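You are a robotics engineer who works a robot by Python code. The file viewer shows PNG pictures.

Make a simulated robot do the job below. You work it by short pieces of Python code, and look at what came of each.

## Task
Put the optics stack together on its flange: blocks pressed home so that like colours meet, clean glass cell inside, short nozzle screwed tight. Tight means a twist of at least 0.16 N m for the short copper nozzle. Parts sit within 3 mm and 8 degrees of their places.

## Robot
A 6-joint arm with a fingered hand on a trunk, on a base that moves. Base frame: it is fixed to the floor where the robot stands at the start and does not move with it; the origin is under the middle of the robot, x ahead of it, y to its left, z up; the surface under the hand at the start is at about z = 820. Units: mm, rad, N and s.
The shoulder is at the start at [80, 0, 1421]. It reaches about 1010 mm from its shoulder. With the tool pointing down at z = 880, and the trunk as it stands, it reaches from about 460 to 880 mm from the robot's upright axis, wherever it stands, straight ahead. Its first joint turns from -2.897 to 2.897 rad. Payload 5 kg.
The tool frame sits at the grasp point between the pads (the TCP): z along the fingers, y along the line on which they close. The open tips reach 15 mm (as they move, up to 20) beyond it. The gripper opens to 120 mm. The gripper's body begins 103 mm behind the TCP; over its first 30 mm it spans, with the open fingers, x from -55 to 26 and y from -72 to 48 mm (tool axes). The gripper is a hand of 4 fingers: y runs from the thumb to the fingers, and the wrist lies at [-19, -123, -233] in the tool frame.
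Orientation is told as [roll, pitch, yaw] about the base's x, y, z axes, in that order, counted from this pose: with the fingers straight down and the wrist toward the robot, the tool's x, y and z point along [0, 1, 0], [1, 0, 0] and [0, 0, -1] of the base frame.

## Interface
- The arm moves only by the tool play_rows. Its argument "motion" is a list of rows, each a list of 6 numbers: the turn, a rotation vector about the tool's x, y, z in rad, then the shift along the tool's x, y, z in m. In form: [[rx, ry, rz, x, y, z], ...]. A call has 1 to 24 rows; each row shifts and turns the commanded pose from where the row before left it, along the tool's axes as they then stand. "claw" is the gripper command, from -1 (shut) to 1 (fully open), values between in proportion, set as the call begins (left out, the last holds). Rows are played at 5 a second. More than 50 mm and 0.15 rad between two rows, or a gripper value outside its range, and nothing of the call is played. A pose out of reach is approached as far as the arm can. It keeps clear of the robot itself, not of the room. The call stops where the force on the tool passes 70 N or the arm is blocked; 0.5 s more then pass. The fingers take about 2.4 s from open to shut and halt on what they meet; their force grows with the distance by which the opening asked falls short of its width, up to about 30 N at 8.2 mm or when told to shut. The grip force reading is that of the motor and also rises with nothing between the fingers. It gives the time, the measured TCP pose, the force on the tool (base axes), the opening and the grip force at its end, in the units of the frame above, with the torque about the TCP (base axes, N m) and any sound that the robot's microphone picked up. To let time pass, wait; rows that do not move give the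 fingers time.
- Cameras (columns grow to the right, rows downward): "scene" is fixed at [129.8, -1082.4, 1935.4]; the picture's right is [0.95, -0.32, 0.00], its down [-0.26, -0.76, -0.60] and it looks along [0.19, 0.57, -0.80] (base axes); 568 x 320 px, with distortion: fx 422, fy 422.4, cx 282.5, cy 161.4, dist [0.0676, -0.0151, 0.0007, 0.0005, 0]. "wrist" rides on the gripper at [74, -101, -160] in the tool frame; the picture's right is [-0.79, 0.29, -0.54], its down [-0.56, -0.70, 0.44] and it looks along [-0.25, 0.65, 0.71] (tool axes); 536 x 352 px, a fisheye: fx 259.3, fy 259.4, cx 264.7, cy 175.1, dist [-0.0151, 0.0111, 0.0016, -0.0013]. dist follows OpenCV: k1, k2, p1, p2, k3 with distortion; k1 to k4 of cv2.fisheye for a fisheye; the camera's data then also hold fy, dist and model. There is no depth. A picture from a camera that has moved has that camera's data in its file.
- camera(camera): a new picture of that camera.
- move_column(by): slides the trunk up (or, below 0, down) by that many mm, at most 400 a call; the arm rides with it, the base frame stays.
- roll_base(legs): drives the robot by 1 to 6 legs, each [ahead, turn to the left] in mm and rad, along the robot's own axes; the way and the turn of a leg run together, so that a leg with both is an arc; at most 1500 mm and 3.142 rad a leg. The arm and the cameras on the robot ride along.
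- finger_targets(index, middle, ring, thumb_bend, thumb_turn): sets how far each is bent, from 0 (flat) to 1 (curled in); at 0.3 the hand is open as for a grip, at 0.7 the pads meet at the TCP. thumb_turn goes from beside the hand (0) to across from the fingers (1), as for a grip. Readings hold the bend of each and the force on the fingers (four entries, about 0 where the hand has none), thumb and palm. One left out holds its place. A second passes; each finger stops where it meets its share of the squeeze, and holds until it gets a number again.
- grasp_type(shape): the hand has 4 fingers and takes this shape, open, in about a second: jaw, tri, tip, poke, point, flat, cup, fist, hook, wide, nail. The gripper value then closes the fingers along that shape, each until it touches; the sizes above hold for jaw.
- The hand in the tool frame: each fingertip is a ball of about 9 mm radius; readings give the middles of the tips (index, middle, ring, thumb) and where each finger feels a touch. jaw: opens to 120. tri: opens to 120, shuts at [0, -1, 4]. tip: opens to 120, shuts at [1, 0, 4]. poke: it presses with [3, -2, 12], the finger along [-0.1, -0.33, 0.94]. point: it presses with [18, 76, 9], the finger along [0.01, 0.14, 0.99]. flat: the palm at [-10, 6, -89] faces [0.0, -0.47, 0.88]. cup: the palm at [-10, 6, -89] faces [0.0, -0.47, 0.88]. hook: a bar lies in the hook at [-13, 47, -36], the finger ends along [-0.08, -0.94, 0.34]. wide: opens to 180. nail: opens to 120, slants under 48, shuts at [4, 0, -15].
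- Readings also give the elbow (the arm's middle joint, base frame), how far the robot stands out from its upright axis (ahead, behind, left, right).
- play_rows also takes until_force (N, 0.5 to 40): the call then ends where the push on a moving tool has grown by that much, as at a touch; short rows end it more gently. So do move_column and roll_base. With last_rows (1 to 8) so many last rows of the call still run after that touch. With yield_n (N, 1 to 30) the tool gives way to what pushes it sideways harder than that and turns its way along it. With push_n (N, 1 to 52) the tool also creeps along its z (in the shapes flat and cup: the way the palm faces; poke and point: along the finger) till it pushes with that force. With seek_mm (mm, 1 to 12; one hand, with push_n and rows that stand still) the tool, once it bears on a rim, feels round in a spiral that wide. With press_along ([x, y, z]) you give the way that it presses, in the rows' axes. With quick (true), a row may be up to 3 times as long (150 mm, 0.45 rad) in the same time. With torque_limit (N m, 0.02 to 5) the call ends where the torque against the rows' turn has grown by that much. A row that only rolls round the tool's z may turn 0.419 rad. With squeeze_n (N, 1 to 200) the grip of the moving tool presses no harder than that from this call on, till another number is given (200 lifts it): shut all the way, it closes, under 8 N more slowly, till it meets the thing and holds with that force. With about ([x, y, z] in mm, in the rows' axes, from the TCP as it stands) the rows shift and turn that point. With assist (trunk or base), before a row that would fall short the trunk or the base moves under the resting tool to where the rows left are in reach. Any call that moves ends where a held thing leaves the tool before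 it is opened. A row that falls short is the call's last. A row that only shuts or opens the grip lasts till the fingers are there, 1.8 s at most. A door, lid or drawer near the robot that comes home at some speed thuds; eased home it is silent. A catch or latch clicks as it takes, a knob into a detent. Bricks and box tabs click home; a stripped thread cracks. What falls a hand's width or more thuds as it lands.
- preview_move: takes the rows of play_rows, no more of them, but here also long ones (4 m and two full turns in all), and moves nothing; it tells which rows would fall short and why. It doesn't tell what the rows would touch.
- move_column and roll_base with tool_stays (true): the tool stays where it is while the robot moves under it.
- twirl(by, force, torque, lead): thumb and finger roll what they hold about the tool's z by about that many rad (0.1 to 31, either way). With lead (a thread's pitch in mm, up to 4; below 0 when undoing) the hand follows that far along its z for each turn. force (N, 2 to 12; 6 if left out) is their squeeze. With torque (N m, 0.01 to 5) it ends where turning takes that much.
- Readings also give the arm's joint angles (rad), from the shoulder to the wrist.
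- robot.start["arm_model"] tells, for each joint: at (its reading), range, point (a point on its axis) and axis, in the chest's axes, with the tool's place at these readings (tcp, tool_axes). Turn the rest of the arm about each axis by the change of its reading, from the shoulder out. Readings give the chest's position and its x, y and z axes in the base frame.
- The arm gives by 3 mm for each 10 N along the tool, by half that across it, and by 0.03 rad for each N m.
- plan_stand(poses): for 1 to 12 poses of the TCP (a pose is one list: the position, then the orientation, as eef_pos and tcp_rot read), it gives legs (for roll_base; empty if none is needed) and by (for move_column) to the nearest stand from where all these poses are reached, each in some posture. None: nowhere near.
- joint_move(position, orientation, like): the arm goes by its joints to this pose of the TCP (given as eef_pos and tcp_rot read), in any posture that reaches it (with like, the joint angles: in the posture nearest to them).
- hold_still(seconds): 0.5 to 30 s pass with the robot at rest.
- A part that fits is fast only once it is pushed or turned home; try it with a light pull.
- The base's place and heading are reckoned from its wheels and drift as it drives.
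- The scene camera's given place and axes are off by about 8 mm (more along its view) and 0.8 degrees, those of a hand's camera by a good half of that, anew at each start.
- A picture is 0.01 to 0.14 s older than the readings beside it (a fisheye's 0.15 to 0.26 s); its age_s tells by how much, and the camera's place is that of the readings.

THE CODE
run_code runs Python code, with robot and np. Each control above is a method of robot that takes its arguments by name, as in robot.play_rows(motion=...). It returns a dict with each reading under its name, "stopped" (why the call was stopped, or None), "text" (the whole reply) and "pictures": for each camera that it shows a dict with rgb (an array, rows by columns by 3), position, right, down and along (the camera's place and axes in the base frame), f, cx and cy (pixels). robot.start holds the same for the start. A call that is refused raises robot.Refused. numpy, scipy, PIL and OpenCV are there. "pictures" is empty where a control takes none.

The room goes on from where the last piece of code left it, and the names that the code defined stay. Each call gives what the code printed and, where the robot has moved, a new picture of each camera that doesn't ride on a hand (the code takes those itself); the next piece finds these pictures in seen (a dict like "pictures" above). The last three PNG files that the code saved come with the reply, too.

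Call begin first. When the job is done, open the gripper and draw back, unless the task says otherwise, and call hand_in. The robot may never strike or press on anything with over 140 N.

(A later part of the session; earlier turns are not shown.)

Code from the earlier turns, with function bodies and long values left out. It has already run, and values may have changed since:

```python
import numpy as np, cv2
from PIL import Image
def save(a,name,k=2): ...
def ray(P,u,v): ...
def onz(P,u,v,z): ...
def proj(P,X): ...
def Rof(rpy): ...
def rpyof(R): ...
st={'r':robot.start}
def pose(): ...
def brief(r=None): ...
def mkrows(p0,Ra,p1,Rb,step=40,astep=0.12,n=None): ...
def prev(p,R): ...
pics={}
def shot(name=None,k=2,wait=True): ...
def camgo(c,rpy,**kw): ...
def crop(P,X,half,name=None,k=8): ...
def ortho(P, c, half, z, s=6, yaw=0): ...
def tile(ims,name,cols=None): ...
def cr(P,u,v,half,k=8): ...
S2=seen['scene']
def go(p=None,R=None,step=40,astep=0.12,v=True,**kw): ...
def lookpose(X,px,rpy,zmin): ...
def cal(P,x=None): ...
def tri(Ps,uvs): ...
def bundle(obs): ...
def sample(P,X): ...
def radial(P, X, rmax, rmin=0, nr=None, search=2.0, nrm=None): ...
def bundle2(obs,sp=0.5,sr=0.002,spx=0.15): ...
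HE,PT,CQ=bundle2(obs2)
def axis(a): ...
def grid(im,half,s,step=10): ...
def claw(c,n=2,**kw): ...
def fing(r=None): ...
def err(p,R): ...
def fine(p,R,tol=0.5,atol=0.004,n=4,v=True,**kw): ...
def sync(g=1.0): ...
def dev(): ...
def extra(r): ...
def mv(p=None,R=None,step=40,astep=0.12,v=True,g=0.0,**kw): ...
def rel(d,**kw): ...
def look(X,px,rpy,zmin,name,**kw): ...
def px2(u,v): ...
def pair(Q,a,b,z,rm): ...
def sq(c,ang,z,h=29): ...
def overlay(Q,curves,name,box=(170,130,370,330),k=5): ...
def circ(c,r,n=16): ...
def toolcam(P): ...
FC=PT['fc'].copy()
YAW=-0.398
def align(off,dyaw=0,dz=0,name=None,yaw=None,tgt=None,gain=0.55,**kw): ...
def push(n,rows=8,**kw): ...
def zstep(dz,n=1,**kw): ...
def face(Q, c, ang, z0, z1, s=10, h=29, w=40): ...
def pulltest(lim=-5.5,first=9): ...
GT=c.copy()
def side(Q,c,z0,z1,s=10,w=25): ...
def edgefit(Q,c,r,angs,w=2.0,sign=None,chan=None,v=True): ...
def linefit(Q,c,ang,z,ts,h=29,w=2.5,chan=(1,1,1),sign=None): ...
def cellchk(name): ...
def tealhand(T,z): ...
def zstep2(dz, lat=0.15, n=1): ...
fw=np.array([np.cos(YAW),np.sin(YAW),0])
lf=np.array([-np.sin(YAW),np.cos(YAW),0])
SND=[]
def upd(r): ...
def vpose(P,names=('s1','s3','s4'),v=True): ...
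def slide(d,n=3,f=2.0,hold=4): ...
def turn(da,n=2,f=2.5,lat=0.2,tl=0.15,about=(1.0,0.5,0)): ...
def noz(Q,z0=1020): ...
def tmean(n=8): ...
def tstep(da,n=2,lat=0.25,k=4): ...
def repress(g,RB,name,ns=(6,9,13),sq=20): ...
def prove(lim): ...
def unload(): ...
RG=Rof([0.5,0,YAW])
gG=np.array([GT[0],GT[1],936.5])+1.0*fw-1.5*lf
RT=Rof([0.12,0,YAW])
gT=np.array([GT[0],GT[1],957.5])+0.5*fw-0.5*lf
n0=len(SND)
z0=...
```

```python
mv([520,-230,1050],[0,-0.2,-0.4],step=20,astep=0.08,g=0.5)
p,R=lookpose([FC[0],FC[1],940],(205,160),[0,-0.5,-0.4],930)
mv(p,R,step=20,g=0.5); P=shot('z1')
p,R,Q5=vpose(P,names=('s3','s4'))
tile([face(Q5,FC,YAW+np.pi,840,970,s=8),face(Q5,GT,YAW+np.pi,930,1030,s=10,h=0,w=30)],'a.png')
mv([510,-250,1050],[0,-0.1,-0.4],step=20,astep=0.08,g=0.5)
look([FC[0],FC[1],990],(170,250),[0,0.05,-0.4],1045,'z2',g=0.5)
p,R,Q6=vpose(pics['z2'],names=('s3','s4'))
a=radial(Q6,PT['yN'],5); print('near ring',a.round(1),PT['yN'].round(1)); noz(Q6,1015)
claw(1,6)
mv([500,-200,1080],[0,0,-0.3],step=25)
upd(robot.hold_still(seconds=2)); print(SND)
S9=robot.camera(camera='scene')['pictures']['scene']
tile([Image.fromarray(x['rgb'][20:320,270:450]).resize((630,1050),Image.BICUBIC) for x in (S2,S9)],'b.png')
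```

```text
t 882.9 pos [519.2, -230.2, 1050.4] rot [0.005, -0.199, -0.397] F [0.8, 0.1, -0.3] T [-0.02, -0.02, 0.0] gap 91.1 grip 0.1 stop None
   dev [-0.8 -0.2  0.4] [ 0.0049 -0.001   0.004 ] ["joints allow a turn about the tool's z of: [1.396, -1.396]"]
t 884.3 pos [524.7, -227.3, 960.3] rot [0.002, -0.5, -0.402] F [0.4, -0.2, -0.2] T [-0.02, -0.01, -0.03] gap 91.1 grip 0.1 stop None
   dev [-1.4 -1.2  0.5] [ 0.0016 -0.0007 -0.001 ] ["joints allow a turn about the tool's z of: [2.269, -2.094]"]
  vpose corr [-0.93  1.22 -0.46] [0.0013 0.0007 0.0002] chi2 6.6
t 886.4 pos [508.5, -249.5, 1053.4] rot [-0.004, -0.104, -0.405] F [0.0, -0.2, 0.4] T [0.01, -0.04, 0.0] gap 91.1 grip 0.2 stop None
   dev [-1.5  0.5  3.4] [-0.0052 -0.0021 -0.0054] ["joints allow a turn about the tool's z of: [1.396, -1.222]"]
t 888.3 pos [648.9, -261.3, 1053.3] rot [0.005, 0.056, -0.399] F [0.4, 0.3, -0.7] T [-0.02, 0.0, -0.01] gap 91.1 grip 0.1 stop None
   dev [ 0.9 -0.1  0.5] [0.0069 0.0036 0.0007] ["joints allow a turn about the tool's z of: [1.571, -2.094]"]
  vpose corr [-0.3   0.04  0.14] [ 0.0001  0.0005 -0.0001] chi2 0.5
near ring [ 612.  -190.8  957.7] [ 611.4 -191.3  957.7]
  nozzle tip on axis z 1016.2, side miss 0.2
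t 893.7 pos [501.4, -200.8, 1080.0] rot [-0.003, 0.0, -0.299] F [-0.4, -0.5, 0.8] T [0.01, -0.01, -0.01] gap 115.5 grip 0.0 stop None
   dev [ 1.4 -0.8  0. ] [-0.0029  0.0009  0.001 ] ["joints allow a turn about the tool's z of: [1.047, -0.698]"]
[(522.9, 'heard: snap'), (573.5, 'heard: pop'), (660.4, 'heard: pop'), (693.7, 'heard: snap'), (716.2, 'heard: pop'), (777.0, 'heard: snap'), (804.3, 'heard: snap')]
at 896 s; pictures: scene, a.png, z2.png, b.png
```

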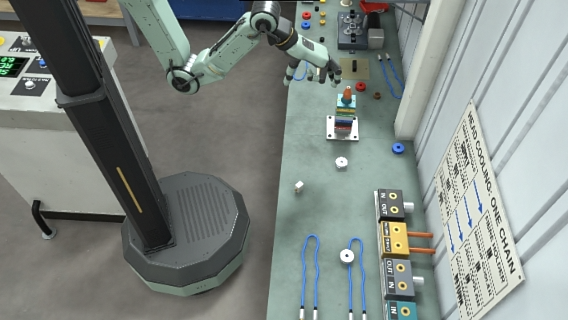

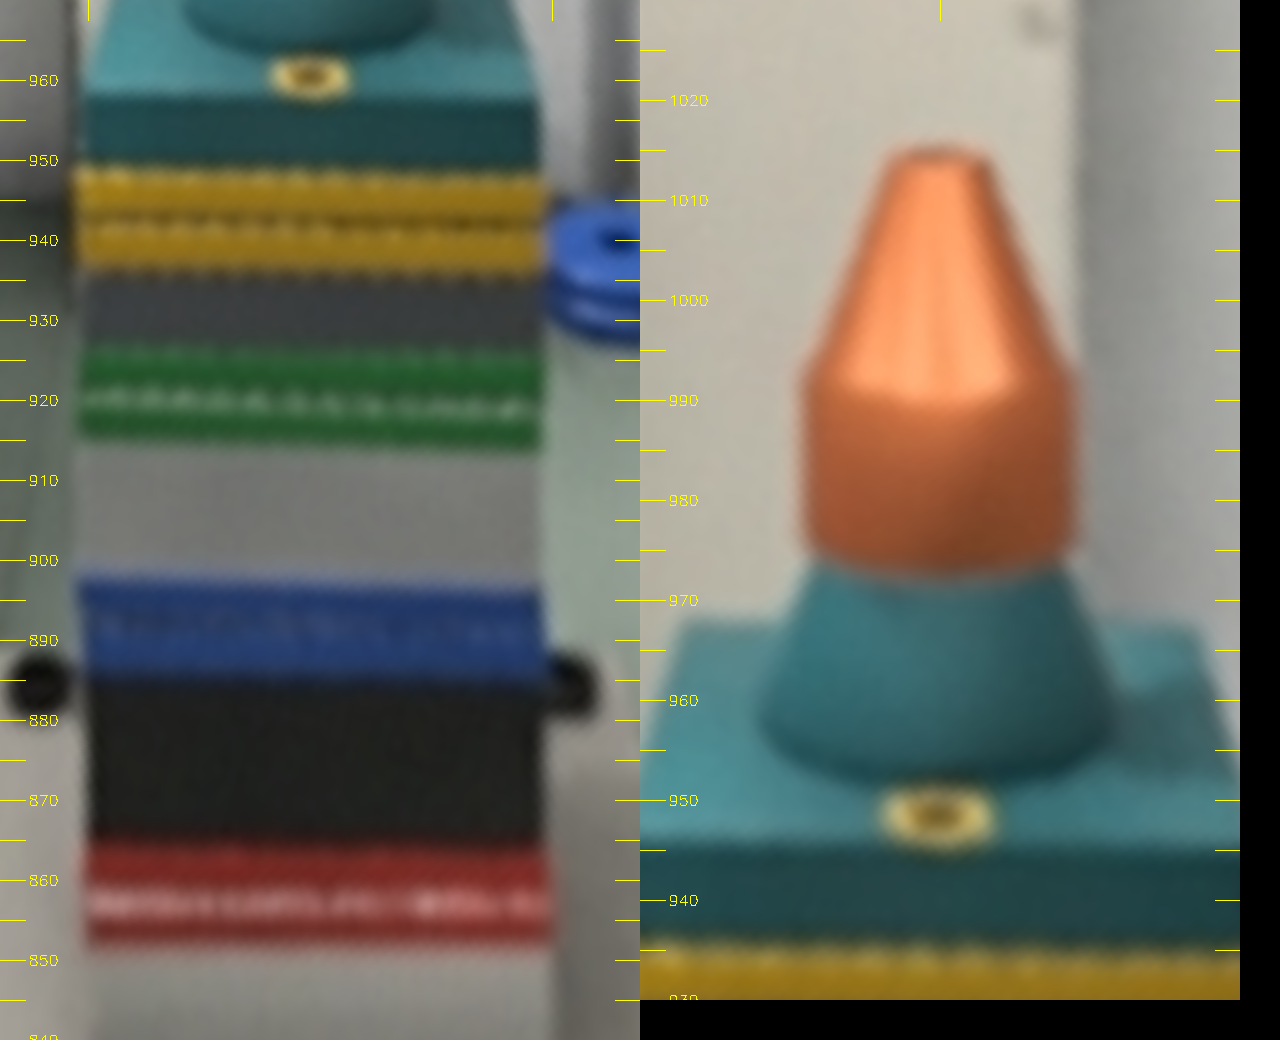

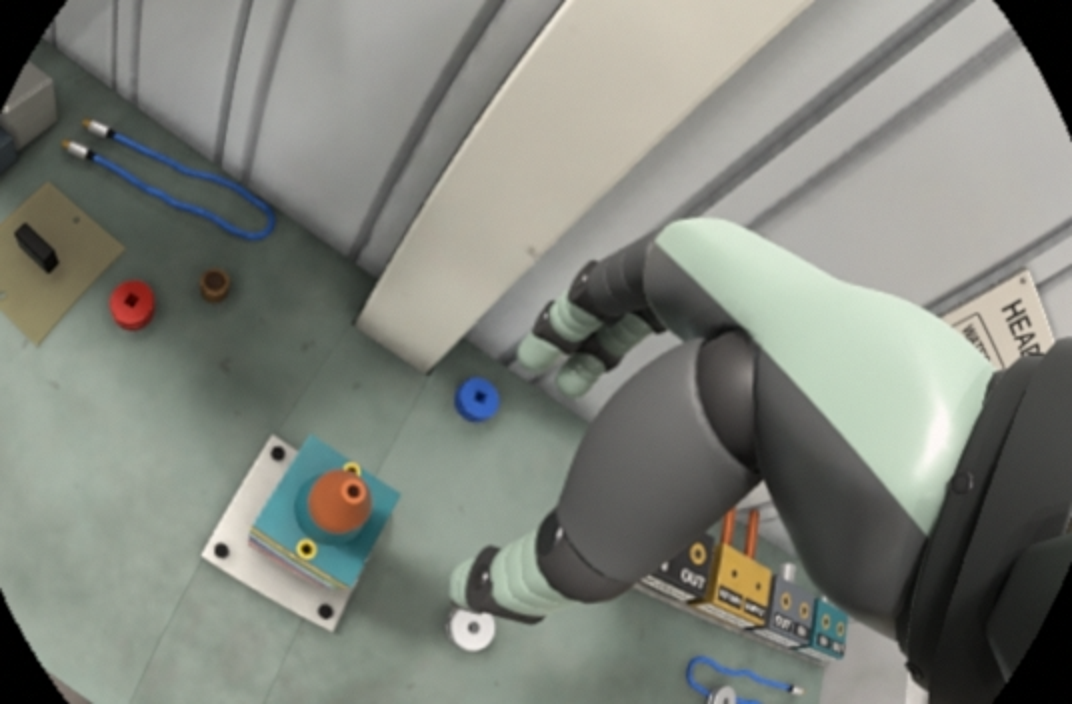

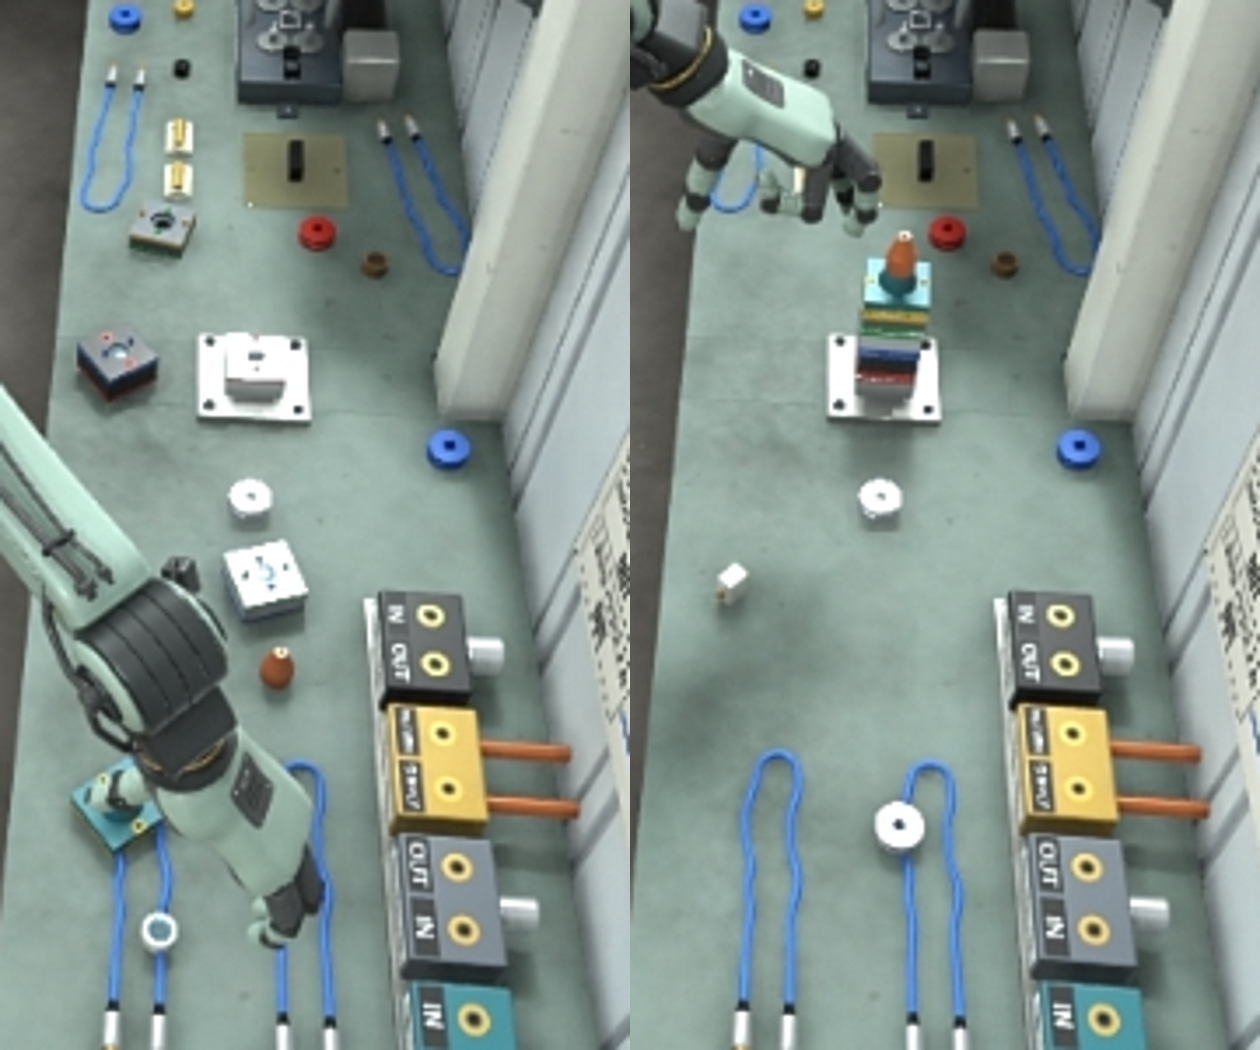

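```python
from PIL import Image
r1 = robot.camera(camera="scene")
r2 = robot.camera(camera="wrist")
a = r1["pictures"]["scene"]["rgb"]; b = r2["pictures"]["wrist"]["rgb"]
Image.fromarray(np.asarray(a).astype(np.uint8)).resize((568*2,320*2), Image.LANCZOS).save("last_scene.png")
Image.fromarray(np.asarray(b).astype(np.uint8)).resize((536*2,352*2), Image.LANCZOS).save("last_wrist.png")
print(r2["text"][:1200])
```

```text
taken
at 896 s; pictures: last_scene.png, last_wrist.png
```

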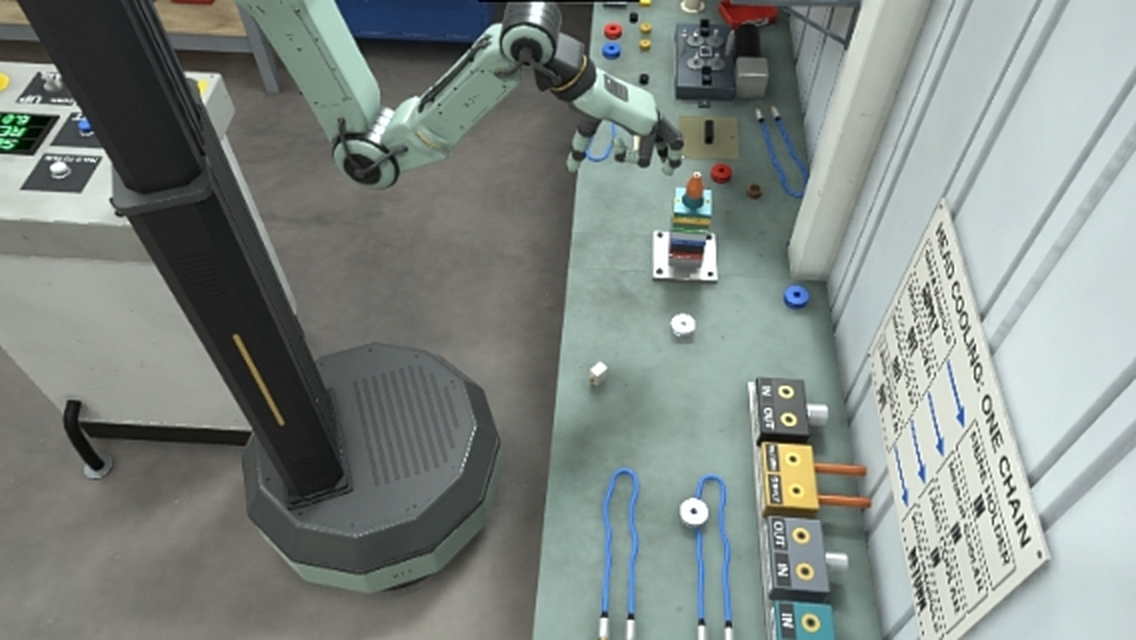

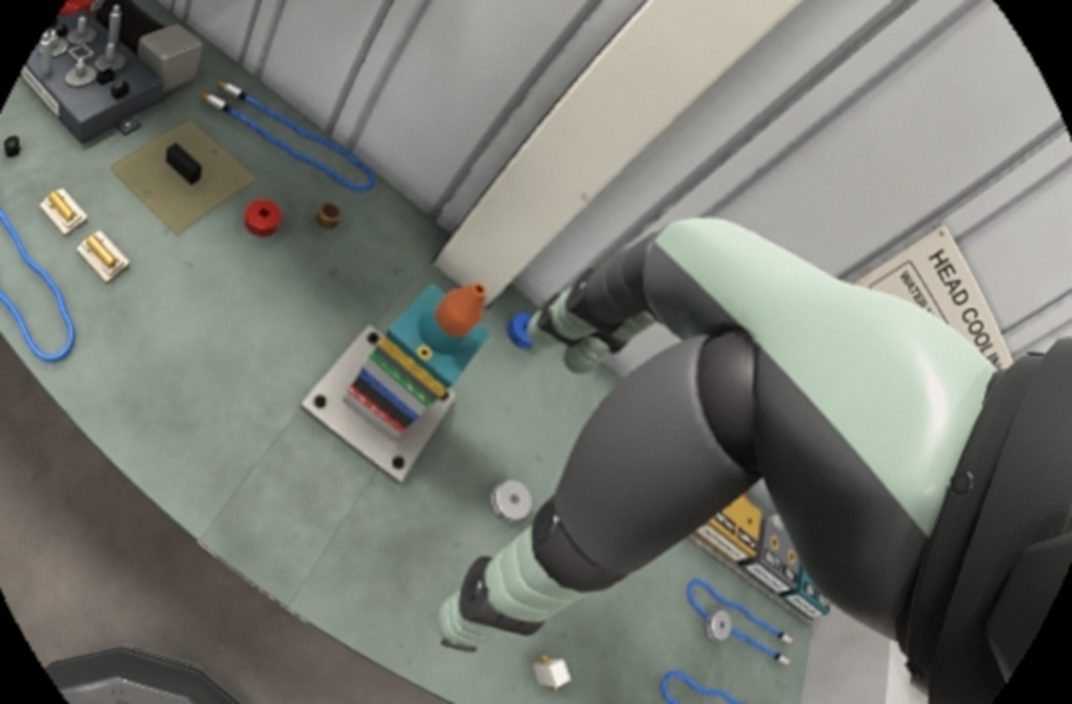

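Request:
hand_in()

```text
Handed in.
```

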